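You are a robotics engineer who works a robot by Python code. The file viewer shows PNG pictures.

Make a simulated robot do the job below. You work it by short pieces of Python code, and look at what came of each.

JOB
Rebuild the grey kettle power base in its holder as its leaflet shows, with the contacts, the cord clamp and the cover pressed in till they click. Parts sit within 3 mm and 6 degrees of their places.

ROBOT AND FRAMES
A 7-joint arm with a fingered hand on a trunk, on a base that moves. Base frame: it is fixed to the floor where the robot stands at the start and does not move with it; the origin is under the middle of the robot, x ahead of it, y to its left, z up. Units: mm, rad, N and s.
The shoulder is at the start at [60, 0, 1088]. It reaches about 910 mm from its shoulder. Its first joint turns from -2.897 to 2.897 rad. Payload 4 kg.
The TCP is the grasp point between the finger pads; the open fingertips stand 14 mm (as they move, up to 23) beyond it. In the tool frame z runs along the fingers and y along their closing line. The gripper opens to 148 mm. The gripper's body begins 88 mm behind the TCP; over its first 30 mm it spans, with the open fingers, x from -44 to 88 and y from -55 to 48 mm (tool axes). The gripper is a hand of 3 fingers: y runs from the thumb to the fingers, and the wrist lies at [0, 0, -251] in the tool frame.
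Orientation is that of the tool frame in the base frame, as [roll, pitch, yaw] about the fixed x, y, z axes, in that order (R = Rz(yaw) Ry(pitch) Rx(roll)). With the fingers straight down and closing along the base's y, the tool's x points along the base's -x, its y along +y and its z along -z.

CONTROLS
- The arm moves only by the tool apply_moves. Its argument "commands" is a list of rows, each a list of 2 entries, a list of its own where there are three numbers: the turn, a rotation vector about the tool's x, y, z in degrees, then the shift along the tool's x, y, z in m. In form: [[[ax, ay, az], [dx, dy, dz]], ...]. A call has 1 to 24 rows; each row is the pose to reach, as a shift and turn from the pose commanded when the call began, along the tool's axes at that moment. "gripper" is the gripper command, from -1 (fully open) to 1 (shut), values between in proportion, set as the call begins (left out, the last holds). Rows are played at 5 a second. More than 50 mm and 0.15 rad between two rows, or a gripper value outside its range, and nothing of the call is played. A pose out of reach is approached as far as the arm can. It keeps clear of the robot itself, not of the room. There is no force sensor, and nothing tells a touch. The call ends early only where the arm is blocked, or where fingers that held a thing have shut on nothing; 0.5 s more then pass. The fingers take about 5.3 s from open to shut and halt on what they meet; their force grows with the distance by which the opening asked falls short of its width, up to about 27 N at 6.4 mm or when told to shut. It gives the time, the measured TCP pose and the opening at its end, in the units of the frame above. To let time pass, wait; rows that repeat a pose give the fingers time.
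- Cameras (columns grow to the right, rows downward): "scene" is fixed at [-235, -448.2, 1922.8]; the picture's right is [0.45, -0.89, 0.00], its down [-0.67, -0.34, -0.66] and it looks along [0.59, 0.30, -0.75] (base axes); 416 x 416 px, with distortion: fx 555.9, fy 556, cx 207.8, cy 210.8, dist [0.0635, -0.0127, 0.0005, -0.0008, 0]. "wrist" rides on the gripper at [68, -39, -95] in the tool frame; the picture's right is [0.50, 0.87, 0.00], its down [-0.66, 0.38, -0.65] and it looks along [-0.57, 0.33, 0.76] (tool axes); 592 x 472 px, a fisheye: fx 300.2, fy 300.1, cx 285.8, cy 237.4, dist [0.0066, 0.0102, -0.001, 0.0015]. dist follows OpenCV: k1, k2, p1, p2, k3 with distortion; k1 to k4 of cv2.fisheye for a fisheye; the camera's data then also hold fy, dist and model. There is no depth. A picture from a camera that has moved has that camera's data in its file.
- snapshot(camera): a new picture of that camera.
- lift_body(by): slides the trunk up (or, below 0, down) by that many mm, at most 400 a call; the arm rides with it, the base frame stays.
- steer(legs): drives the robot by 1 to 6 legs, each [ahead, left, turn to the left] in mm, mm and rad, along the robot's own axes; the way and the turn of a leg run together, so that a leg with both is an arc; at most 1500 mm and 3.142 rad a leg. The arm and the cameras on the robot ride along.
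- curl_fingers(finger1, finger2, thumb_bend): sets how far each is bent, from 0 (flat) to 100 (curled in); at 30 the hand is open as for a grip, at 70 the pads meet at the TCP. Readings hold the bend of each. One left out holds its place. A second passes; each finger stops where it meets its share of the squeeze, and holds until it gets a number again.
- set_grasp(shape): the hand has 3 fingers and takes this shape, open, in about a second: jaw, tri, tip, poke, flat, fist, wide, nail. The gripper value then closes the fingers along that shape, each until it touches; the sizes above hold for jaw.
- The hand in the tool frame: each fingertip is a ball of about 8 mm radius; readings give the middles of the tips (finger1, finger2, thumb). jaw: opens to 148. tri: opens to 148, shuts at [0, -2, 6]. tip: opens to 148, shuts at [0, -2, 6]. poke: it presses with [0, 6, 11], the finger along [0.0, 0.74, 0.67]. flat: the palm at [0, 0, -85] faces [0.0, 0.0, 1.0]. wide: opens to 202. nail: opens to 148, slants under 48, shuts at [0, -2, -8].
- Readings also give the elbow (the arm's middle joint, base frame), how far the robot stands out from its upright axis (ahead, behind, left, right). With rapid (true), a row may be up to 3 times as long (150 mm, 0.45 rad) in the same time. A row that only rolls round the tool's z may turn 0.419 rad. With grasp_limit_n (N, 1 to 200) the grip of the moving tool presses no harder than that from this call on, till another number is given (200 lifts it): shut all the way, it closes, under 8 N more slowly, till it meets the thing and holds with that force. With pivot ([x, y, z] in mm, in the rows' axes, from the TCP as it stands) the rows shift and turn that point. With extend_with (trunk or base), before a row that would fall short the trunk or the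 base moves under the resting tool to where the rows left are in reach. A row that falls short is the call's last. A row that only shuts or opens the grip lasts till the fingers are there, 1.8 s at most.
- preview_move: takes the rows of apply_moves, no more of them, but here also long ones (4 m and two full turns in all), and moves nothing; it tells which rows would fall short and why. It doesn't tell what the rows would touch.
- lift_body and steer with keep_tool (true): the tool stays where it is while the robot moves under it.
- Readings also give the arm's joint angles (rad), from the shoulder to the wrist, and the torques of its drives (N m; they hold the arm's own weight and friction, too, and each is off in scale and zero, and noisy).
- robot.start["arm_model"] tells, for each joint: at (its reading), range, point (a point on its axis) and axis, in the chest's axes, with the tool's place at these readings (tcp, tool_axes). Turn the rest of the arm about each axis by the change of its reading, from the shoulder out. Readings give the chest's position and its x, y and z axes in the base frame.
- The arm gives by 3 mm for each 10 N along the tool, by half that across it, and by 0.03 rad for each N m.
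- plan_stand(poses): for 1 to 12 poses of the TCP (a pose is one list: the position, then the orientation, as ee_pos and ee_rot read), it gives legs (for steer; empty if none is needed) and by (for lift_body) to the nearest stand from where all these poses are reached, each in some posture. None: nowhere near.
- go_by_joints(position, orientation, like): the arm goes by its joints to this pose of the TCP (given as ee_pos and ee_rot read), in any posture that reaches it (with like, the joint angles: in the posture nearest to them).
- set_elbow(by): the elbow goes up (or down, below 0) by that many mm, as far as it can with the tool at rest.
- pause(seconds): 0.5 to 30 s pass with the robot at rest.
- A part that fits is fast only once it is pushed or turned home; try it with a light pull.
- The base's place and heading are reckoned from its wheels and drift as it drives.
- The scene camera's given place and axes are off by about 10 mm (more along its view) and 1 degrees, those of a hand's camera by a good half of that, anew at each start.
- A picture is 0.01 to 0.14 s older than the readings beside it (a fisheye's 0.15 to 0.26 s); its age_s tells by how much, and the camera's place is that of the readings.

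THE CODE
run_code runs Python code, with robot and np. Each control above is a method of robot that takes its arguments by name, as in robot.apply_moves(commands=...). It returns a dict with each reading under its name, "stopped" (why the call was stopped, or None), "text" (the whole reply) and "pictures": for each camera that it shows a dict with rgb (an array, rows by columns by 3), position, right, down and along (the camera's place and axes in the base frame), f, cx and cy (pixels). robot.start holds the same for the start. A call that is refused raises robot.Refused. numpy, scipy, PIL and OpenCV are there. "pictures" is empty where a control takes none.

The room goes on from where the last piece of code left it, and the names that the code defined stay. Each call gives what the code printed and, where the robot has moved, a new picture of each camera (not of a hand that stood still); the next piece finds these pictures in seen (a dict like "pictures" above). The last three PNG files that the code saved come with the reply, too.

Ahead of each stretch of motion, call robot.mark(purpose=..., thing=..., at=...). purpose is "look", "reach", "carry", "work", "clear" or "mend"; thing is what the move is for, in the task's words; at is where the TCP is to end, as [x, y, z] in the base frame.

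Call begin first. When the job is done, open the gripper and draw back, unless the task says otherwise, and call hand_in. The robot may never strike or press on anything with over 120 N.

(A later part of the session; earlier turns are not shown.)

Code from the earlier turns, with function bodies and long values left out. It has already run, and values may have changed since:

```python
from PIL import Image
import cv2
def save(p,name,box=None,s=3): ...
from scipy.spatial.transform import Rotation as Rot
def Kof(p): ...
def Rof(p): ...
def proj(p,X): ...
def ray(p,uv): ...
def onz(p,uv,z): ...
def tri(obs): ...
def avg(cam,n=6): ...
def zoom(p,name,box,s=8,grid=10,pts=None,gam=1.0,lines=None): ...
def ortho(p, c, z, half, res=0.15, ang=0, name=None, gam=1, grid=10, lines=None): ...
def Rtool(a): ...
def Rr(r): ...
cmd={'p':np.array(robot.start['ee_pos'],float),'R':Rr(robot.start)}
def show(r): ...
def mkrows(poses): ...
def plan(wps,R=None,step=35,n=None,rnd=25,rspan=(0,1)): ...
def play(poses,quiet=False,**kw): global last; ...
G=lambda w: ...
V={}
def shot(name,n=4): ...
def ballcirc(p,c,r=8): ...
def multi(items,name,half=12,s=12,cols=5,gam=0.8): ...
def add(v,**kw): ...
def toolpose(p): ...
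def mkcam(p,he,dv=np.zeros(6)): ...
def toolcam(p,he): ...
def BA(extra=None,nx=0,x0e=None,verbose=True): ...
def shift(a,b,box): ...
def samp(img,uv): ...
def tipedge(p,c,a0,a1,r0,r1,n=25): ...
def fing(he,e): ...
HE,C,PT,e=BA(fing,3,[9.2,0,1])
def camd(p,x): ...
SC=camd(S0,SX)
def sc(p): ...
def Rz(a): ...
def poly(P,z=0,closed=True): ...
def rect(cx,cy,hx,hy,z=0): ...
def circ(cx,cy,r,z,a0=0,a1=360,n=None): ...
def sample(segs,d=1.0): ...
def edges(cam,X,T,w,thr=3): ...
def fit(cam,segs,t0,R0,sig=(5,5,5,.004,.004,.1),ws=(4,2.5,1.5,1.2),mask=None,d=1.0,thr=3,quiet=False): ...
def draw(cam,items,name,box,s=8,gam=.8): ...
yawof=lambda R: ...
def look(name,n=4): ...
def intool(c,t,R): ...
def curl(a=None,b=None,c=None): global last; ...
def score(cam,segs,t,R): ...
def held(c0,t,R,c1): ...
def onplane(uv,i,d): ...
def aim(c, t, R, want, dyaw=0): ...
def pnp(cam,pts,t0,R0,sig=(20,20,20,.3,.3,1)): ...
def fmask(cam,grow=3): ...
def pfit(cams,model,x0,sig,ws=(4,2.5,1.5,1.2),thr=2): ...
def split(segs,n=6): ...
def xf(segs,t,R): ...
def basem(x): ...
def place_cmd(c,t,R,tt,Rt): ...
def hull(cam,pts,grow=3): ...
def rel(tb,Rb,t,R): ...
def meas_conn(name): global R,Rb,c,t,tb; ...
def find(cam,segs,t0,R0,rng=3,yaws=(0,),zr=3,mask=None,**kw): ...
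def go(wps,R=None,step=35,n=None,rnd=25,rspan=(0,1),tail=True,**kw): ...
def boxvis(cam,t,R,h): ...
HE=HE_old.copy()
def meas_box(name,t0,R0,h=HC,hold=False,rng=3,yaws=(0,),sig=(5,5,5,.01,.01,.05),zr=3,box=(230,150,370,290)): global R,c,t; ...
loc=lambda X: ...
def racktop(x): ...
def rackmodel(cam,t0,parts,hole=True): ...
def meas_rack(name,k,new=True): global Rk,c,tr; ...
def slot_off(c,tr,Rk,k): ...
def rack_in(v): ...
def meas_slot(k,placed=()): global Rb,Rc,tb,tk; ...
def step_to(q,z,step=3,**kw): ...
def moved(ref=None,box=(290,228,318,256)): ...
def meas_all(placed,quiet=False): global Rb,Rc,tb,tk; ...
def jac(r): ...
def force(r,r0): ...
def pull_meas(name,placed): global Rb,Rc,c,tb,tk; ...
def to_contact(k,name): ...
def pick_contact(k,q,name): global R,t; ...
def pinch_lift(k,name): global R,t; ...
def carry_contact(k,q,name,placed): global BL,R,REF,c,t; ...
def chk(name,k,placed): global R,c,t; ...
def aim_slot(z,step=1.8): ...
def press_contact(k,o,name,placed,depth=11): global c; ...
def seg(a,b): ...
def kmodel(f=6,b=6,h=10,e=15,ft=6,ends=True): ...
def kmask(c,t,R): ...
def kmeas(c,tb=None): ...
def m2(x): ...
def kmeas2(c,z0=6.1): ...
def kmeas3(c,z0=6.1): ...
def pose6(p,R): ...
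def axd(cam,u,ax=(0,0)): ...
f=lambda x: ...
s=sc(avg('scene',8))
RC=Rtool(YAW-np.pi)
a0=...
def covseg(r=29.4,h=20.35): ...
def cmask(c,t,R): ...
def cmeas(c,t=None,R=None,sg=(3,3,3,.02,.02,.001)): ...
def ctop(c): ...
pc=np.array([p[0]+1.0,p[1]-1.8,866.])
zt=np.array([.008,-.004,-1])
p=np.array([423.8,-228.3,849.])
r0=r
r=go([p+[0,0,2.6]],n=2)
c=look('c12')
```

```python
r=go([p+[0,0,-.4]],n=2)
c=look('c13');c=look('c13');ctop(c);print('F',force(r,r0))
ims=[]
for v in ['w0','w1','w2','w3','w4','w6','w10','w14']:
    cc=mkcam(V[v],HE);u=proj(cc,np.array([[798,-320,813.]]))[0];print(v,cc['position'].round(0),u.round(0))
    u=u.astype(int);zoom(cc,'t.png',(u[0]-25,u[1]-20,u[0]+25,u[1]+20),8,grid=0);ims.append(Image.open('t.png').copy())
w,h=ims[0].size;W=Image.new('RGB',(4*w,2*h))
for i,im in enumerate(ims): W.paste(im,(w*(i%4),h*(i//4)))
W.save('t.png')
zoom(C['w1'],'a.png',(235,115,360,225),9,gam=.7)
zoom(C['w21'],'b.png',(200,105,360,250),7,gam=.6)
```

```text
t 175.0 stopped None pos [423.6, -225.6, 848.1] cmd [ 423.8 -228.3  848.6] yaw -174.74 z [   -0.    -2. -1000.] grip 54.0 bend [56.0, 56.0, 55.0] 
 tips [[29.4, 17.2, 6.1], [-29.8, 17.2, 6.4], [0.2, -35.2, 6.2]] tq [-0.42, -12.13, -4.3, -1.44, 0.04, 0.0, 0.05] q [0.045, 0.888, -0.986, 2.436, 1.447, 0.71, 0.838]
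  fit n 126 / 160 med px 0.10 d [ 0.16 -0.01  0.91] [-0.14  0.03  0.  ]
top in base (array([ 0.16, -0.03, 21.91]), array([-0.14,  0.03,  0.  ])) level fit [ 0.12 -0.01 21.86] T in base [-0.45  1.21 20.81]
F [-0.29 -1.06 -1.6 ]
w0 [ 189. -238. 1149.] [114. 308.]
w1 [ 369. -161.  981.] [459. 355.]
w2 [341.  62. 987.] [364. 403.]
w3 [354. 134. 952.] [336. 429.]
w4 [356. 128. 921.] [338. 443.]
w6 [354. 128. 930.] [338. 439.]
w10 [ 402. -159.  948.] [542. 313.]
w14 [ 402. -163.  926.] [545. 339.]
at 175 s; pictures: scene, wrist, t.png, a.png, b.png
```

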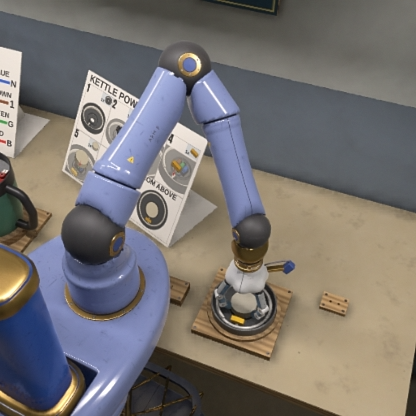

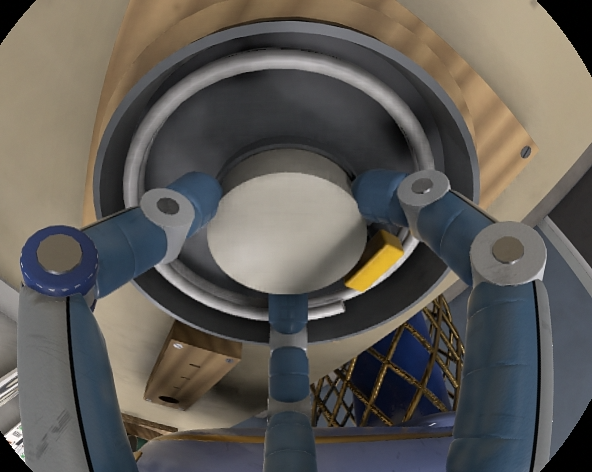

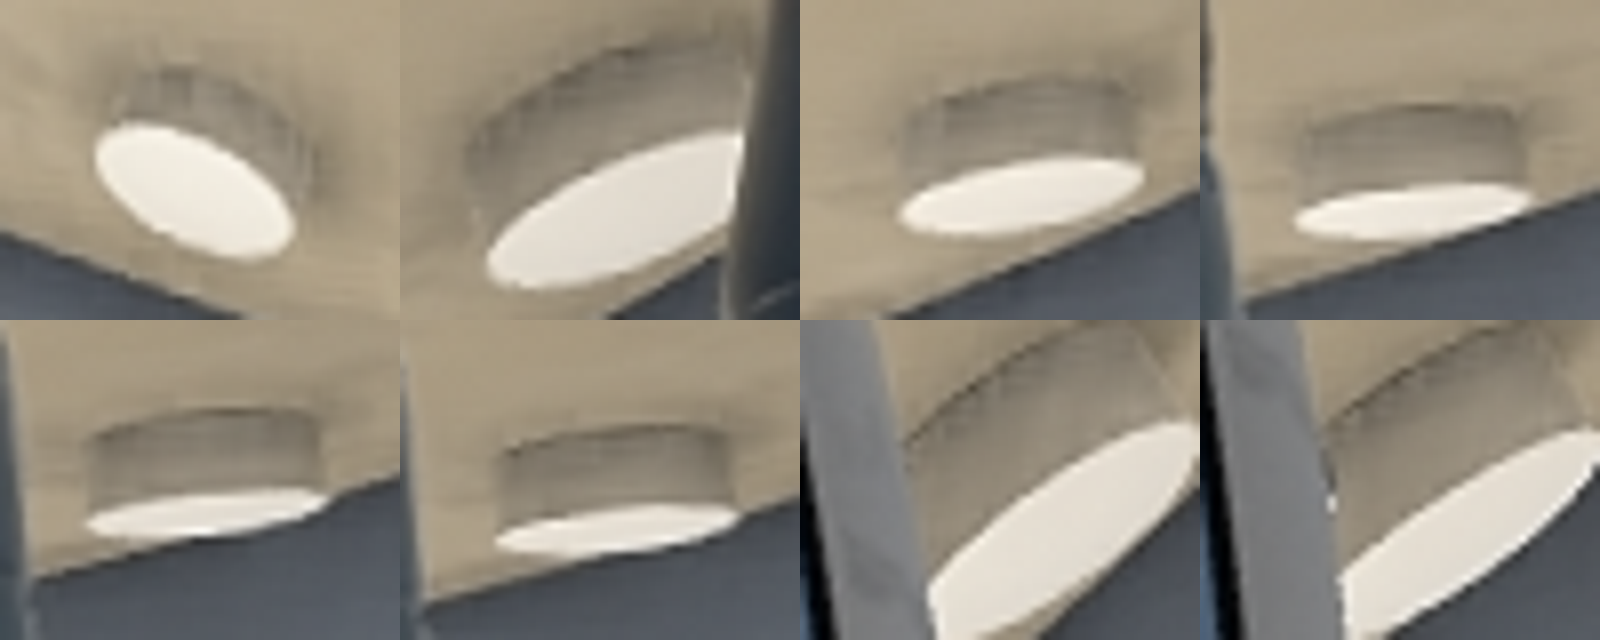

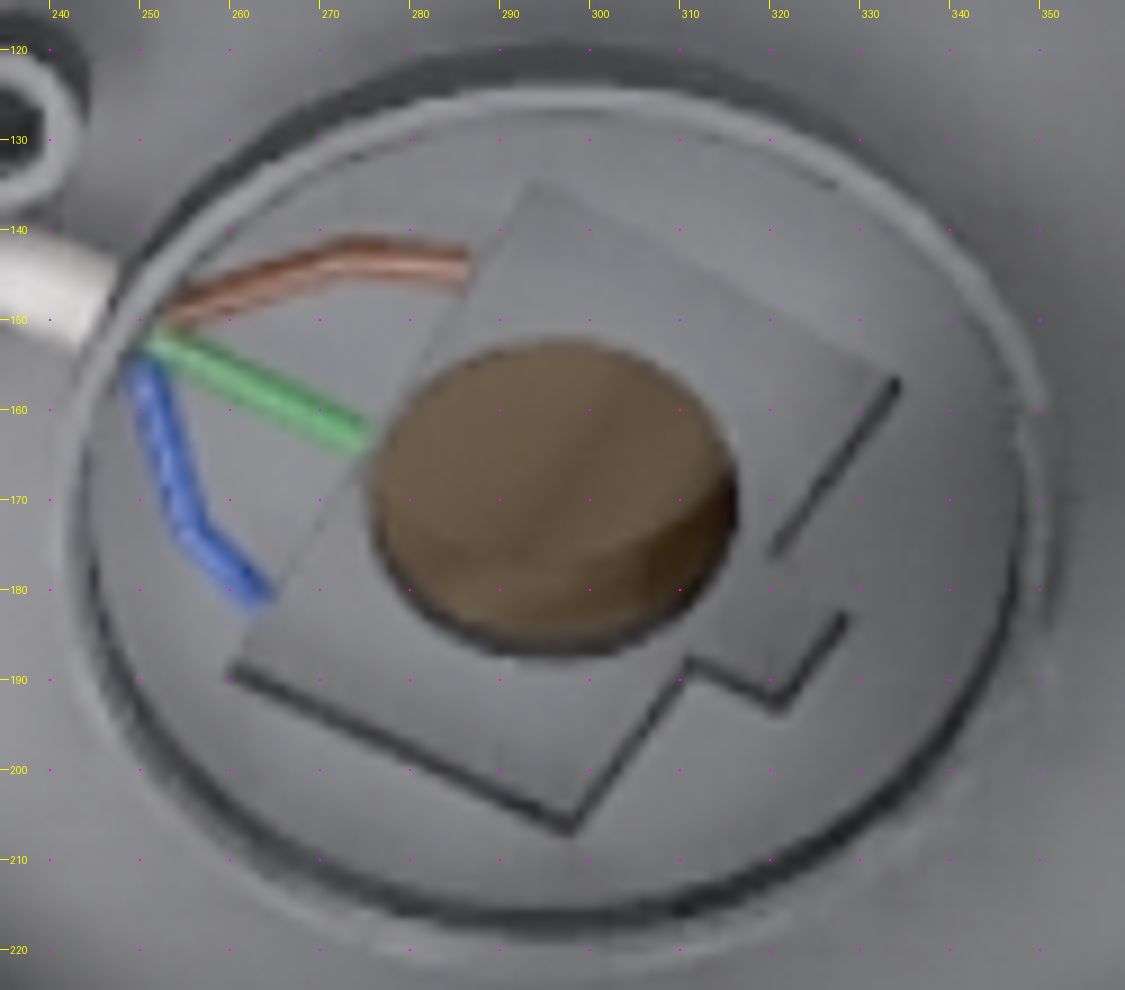

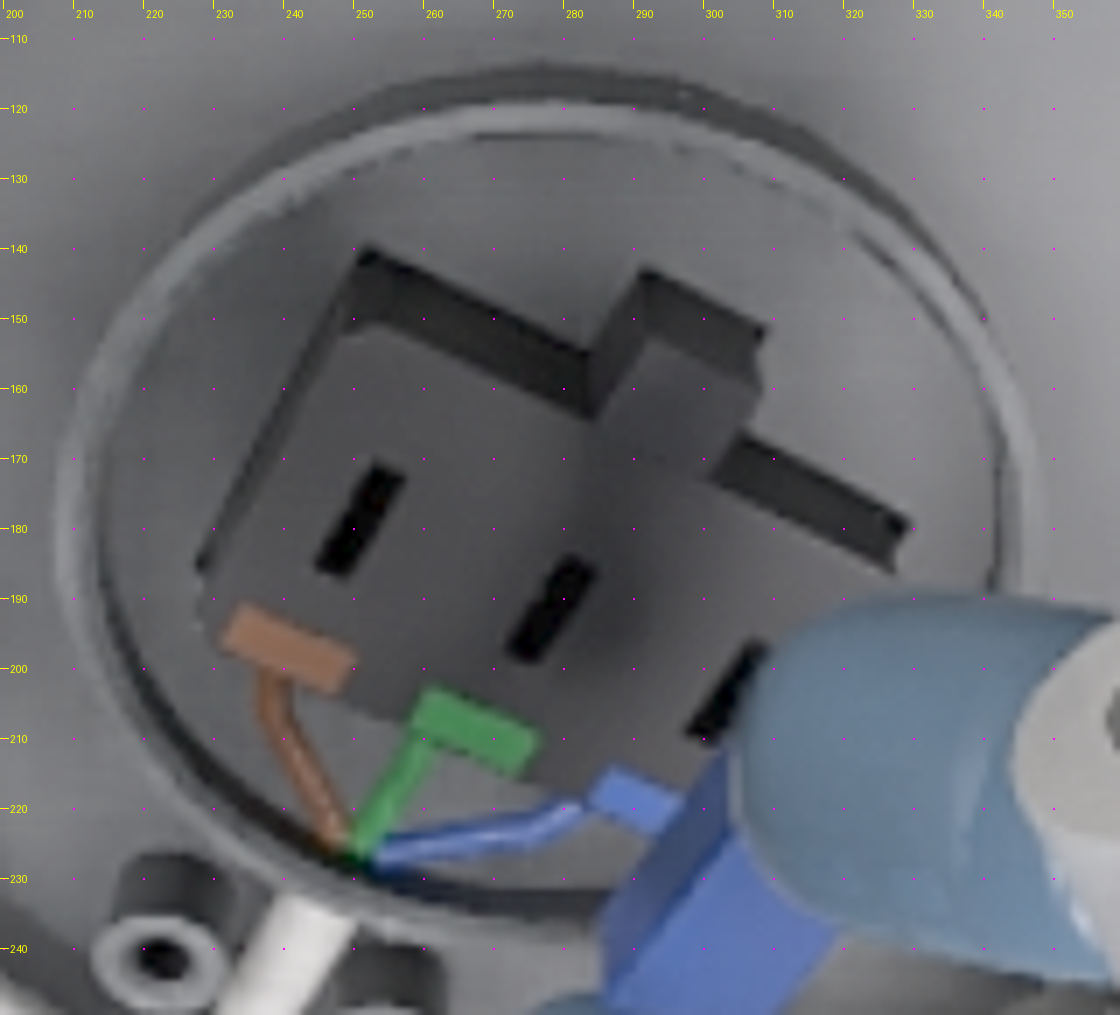

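```python
for v in ['w1','w2','w3','w4','w6','w10','w11','w12','w14']:
    cc=mkcam(V[v],HE);a1=np.degrees(np.arctan2(*(cc['position'][:2]-[798,-320])[::-1]))
    Rv=Rz(np.radians(a1))
    im=cc['rgb'].astype(np.float32).mean(2)
    # centre the top ellipse (across the view and in height)
    best=None
    pts=np.array([(rr*np.cos(a),rr*np.sin(a),0) for rr in (20,25,28) for a in np.linspace(0,6.28,60)])
    for dy in np.arange(-10,10,.5):
        for dz in np.arange(-8,8,.25):
            t=np.array([798,-320,823.])+Rv@[0,dy,dz];u=proj(cc,t+pts).astype(np.float32);sv=cv2.remap(im,u[None,:,0],u[None,:,1],cv2.INTER_LINEAR).mean()
            if best is None or sv>best[0]: best=(sv,t)
    t=best[1];zs=np.arange(4,-30,-.25);A=np.radians(a1+np.linspace(-35,35,50))
    prof=[]
    for z in zs:
        u=proj(cc,t+np.c_[29.4*np.cos(A),29.4*np.sin(A),np.full(50,z)]).astype(np.float32);prof.append(cv2.remap(im,u[None,:,0],u[None,:,1],cv2.INTER_CUBIC).mean())
    prof=np.array(prof);g=np.gradient(prof);i0=np.argmin(g[:40]);i1=60+np.argmax(g[60:]);i2=60+np.argmin(prof[60:])
    print(v,t,'top edge',zs[i0],'bottom edge',zs[i1],'darkest',zs[i2],'h',zs[i0]-zs[i1])
for v in ['c1','c2','c3','c4']:
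    cc=C[v];t0=np.array([798.1,-320,823.2]) if v=='c1' else cc['T']+[1.2,-1.8,.9]
    t,R=fit(cc,circ(0,0,29.4,0,n=160),t0,np.eye(3),sig=(3,3,3,.02,.02,.001),mask=fmask(cc),thr=1,quiet=True)
    x=pfit([cc],lambda x:[(t+R@a,t+R@b) for a,b in circ(0,0,x[1],-x[0],a0-48,a0+48,100)],[20.35,29.4],[3,.001],ws=(2,1.5,1.2),thr=1)
    x1=pfit([cc],lambda x:[(t+R@a,t+R@b) for a,b in circ(0,0,x[1],-x[0],a0-48,a0+48,100)],[20.35,29.4],[3,2],ws=(2,1.5,1.2),thr=1)
    print(v,np.degrees(Rot.from_matrix(R).as_rotvec()),x,x1)
```

```text
w1 [ 796.95 -322.81  823.25] top edge 0.25 bottom edge -21.0 darkest -18.75 h 21.25
w2 [ 799.6  -318.08  822.  ] top edge -0.25 bottom edge -21.5 darkest -19.5 h 21.25
w3 [ 798.   -320.    824.25] top edge -0.25 bottom edge -22.0 darkest -20.25 h 21.75
w4 [ 797.64 -320.35  819.75] top edge -0.25 bottom edge -21.75 darkest -20.0 h 21.5
w6 [ 798.71 -319.3   823.5 ] top edge -0.25 bottom edge -21.25 darkest -19.75 h 21.0
w10 [ 799.13 -317.22  825.  ] top edge -0.5 bottom edge -21.5 darkest -20.5 h 21.0
w11 [ 799.67 -315.82  822.75] top edge -0.5 bottom edge -21.25 darkest -20.25 h 20.75
w12 [ 799.29 -316.75  823.5 ] top edge -0.25 bottom edge -21.25 darkest -20.5 h 21.0
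w14 [ 798.92 -317.68  825.  ] top edge -0.25 bottom edge -21.25 darkest -20.25 h 21.0
  pfit med 0.1097700282374865 [98]
  pfit med 0.10710958122240766 [98]
c1 [-0.06 -0.03 -0.  ] [20.23 29.4 ] [20.01 29.46]
  pfit med 0.10843840866688603 [97]
  pfit med 0.10762168357050368 [97]
c2 [-0.26  0.55 -0.  ] [20.04 29.4 ] [19.87 29.46]
  pfit med 0.10007833197759537 [100]
  pfit med 0.09990121276455687 [100]
c3 [-0.07  0.5   0.  ] [20.26 29.4 ] [20.21 29.42]
  pfit med 0.09817551777273453 [100]
  pfit med 0.09926152026140427 [100]
c4 [-0.2   0.44  0.  ] [20.14 29.4 ] [20.33 29.34]
at 175 s; pictures: none, as the robot has not moved
```

```python
robot.mark(purpose='clear',thing='cover',at=[455.,-255.,975.])
r=play([(cmd['p'],cmd['R'])],gripper=G(68))
r=go([[p[0],p[1],880]],n=4)
c=look('c14');c=look('c14');ctop(c);zoom(c,'w.png',(90,0,530,340),2,gam=.7,grid=0)
r=go([[p[0]+3,p[1]-3,920],[455,-255,975]],n=12,gripper=-1,grasp_limit_n=200)
s1=sc(avg('scene',10))
zoom(s1,'a.png',(185,262,300,365),6,grid=10,gam=.8);zoom(s,'b.png',(185,262,300,365),6,grid=10,gam=.8)
W=Image.new('RGB',(1380,618));W.paste(Image.open('b.png'),(0,0));W.paste(Image.open('a.png'),(690,0));W.save('t.png')
W=Image.new('RGB',(1664,832));W.paste(Image.fromarray(SC['rgb']).resize((832,832),Image.BICUBIC),(0,0));W.paste(Image.fromarray(s1['rgb']).resize((832,832),Image.BICUBIC),(832,0));W.save('s.png')
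zoom(c,'w.png',(90,0,530,340),3,gam=.7,grid=0)
```

```text
t 176.2 stopped None pos [423.7, -225.6, 848.0] cmd [ 423.8 -228.3  848.6] yaw -174.74 z [   -0.    -2. -1000.] grip 66.8 bend [52.0, 52.0, 52.0] 
 tips [[36.0, 20.1, 7.1], [-35.5, 20.7, 5.3], [-0.3, -42.2, 5.9]] tq [-0.26, -11.64, -4.11, -1.47, 0.01, -0.07, 0.04] q [0.045, 0.888, -0.986, 2.436, 1.447, 0.71, 0.84]
t 177.5 stopped None pos [424.9, -227.7, 878.9] cmd [ 423.8 -228.3  880. ] yaw -174.74 z [   -0.    -2. -1000.] grip 66.9 bend [52.0, 52.0, 52.0] 
 tips [[36.0, 20.1, 7.1], [-35.5, 20.7, 5.3], [-0.3, -42.2, 5.9]] tq [-0.34, -10.26, -3.87, -2.28, -0.01, -0.05, 0.06] q [-0.026, 0.813, -1.091, 2.447, 1.299, 0.733, 0.944]
  fit n 160 / 160 med px 0.10 d [ 0.17 -0.06  1.03] [-0.22  0.11 -0.  ]
top in base (array([ 0.16, -0.07, 22.03]), array([-0.22,  0.11, -0.  ])) level fit [ 0.13 -0.06 21.97] T in base [-0.31  1.23 51.71]
t 180.4 stopped None pos [454.7, -254.2, 974.6] cmd [ 455. -255.  975.] yaw -174.74 z [   -0.    -2. -1000.] grip 147.0 bend [30.0, 30.0, 30.0] 
 tips [[70.7, 41.2, 5.8], [-71.1, 40.8, 5.7], [0.2, -81.1, 6.3]] tq [-0.32, -9.16, -4.6, -3.78, 0.04, -0.09, 0.04] q [-0.222, 0.738, -1.405, 2.278, 0.935, 0.969, 1.272]
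at 180 s; pictures: scene, wrist, t.png, s.png, w.png
```

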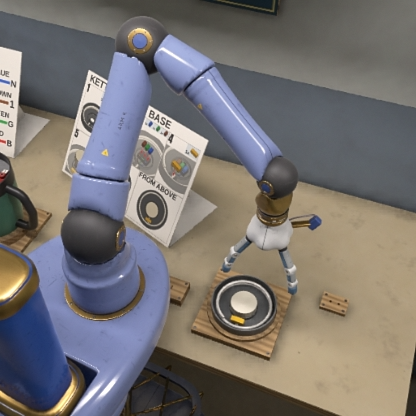

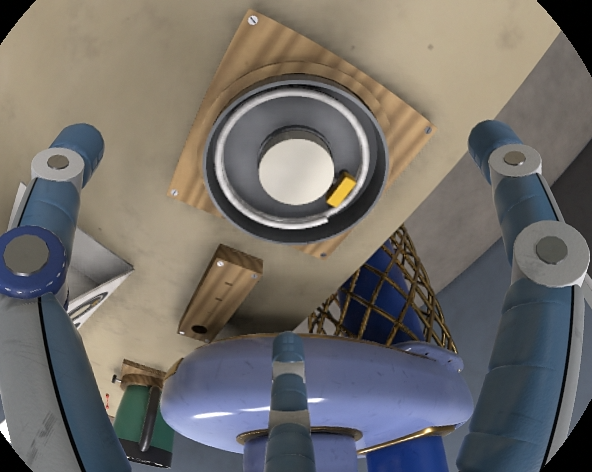

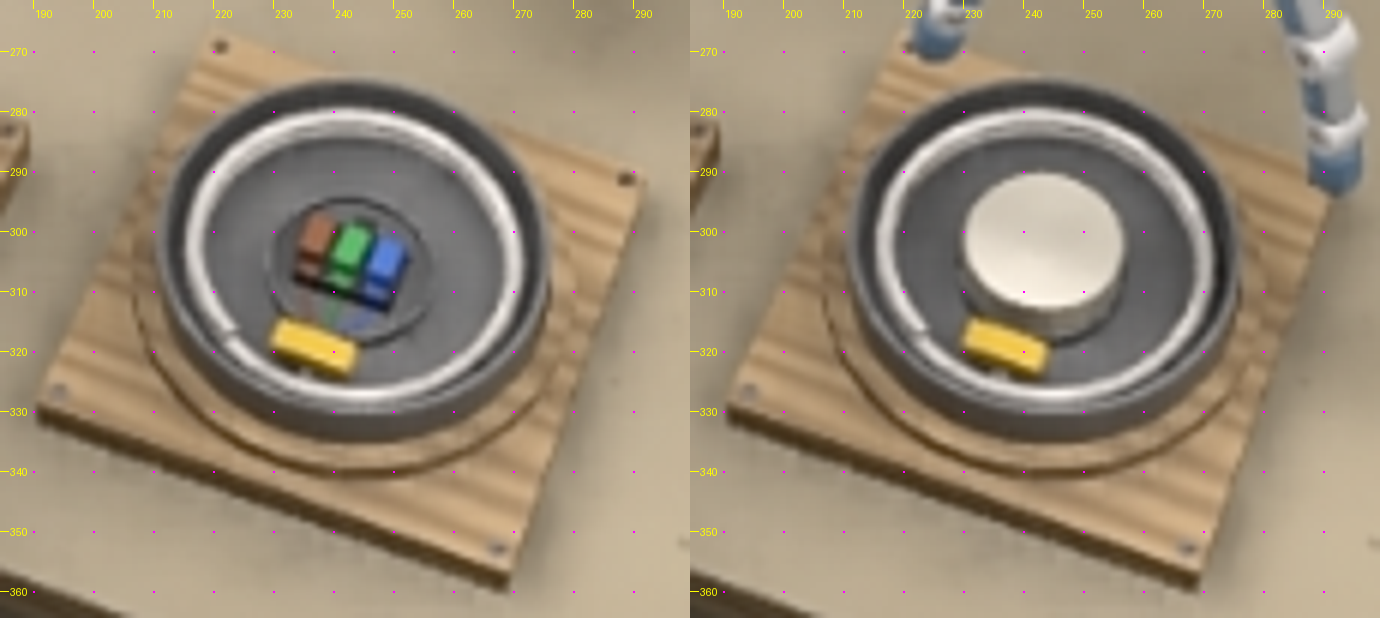

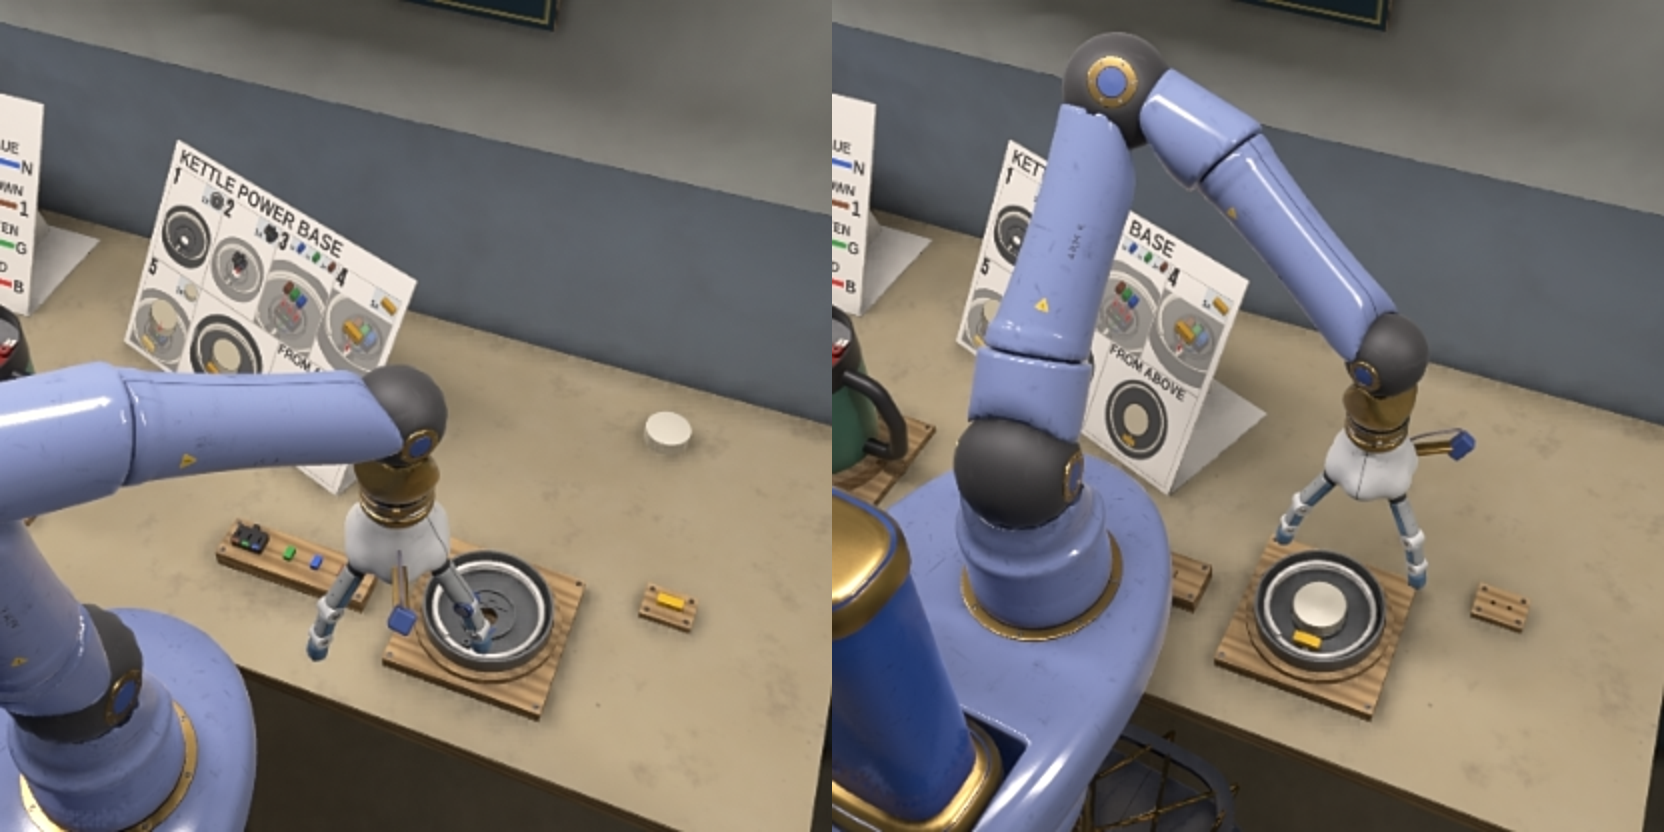

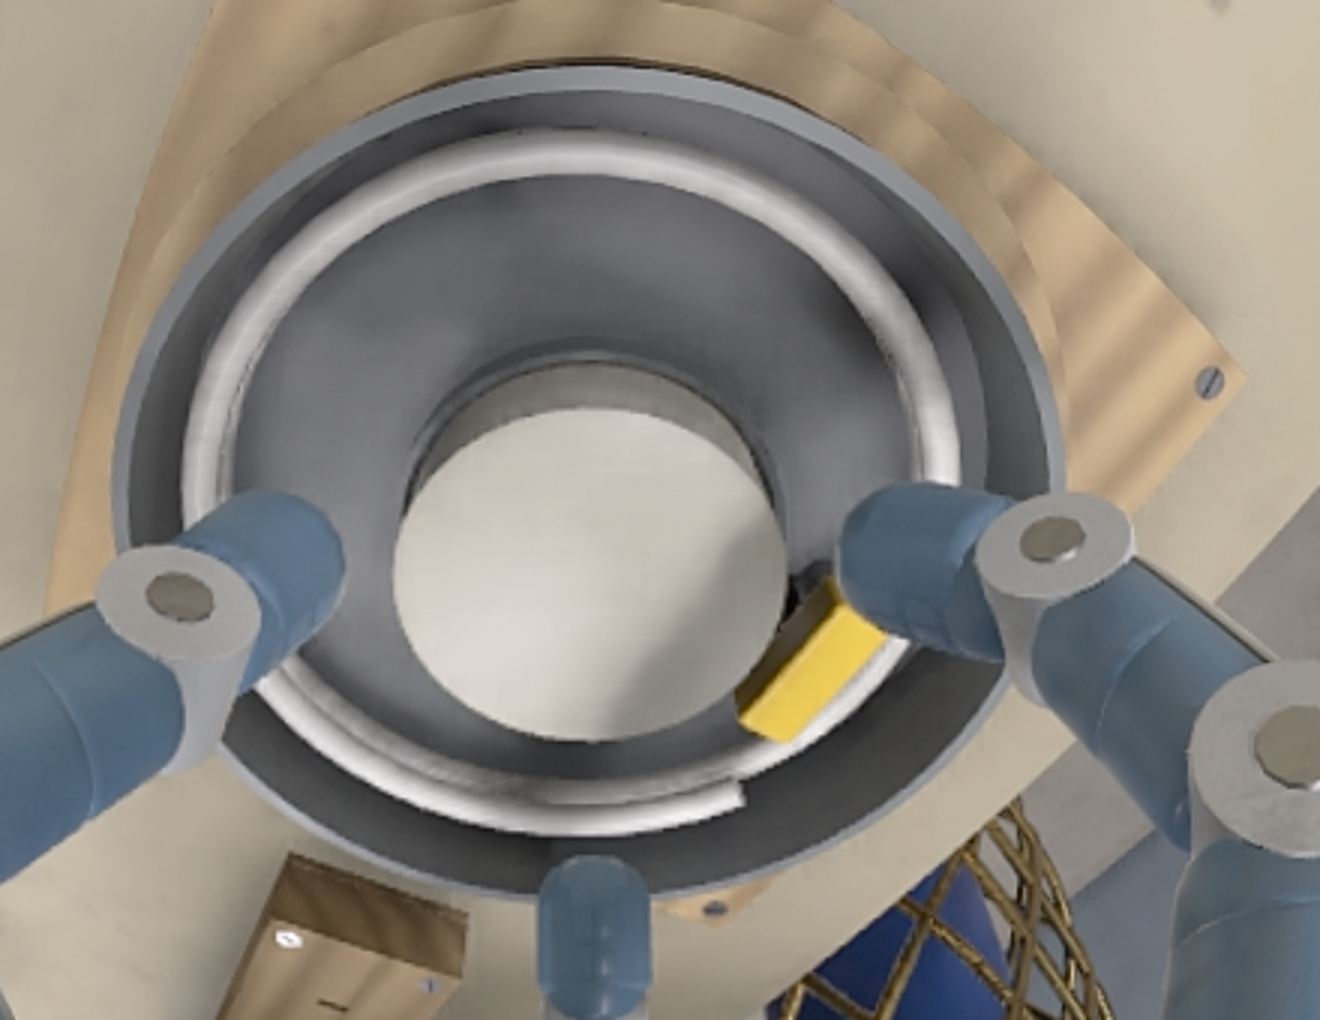

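Request:
hand_in()

```text
Handed in.
```

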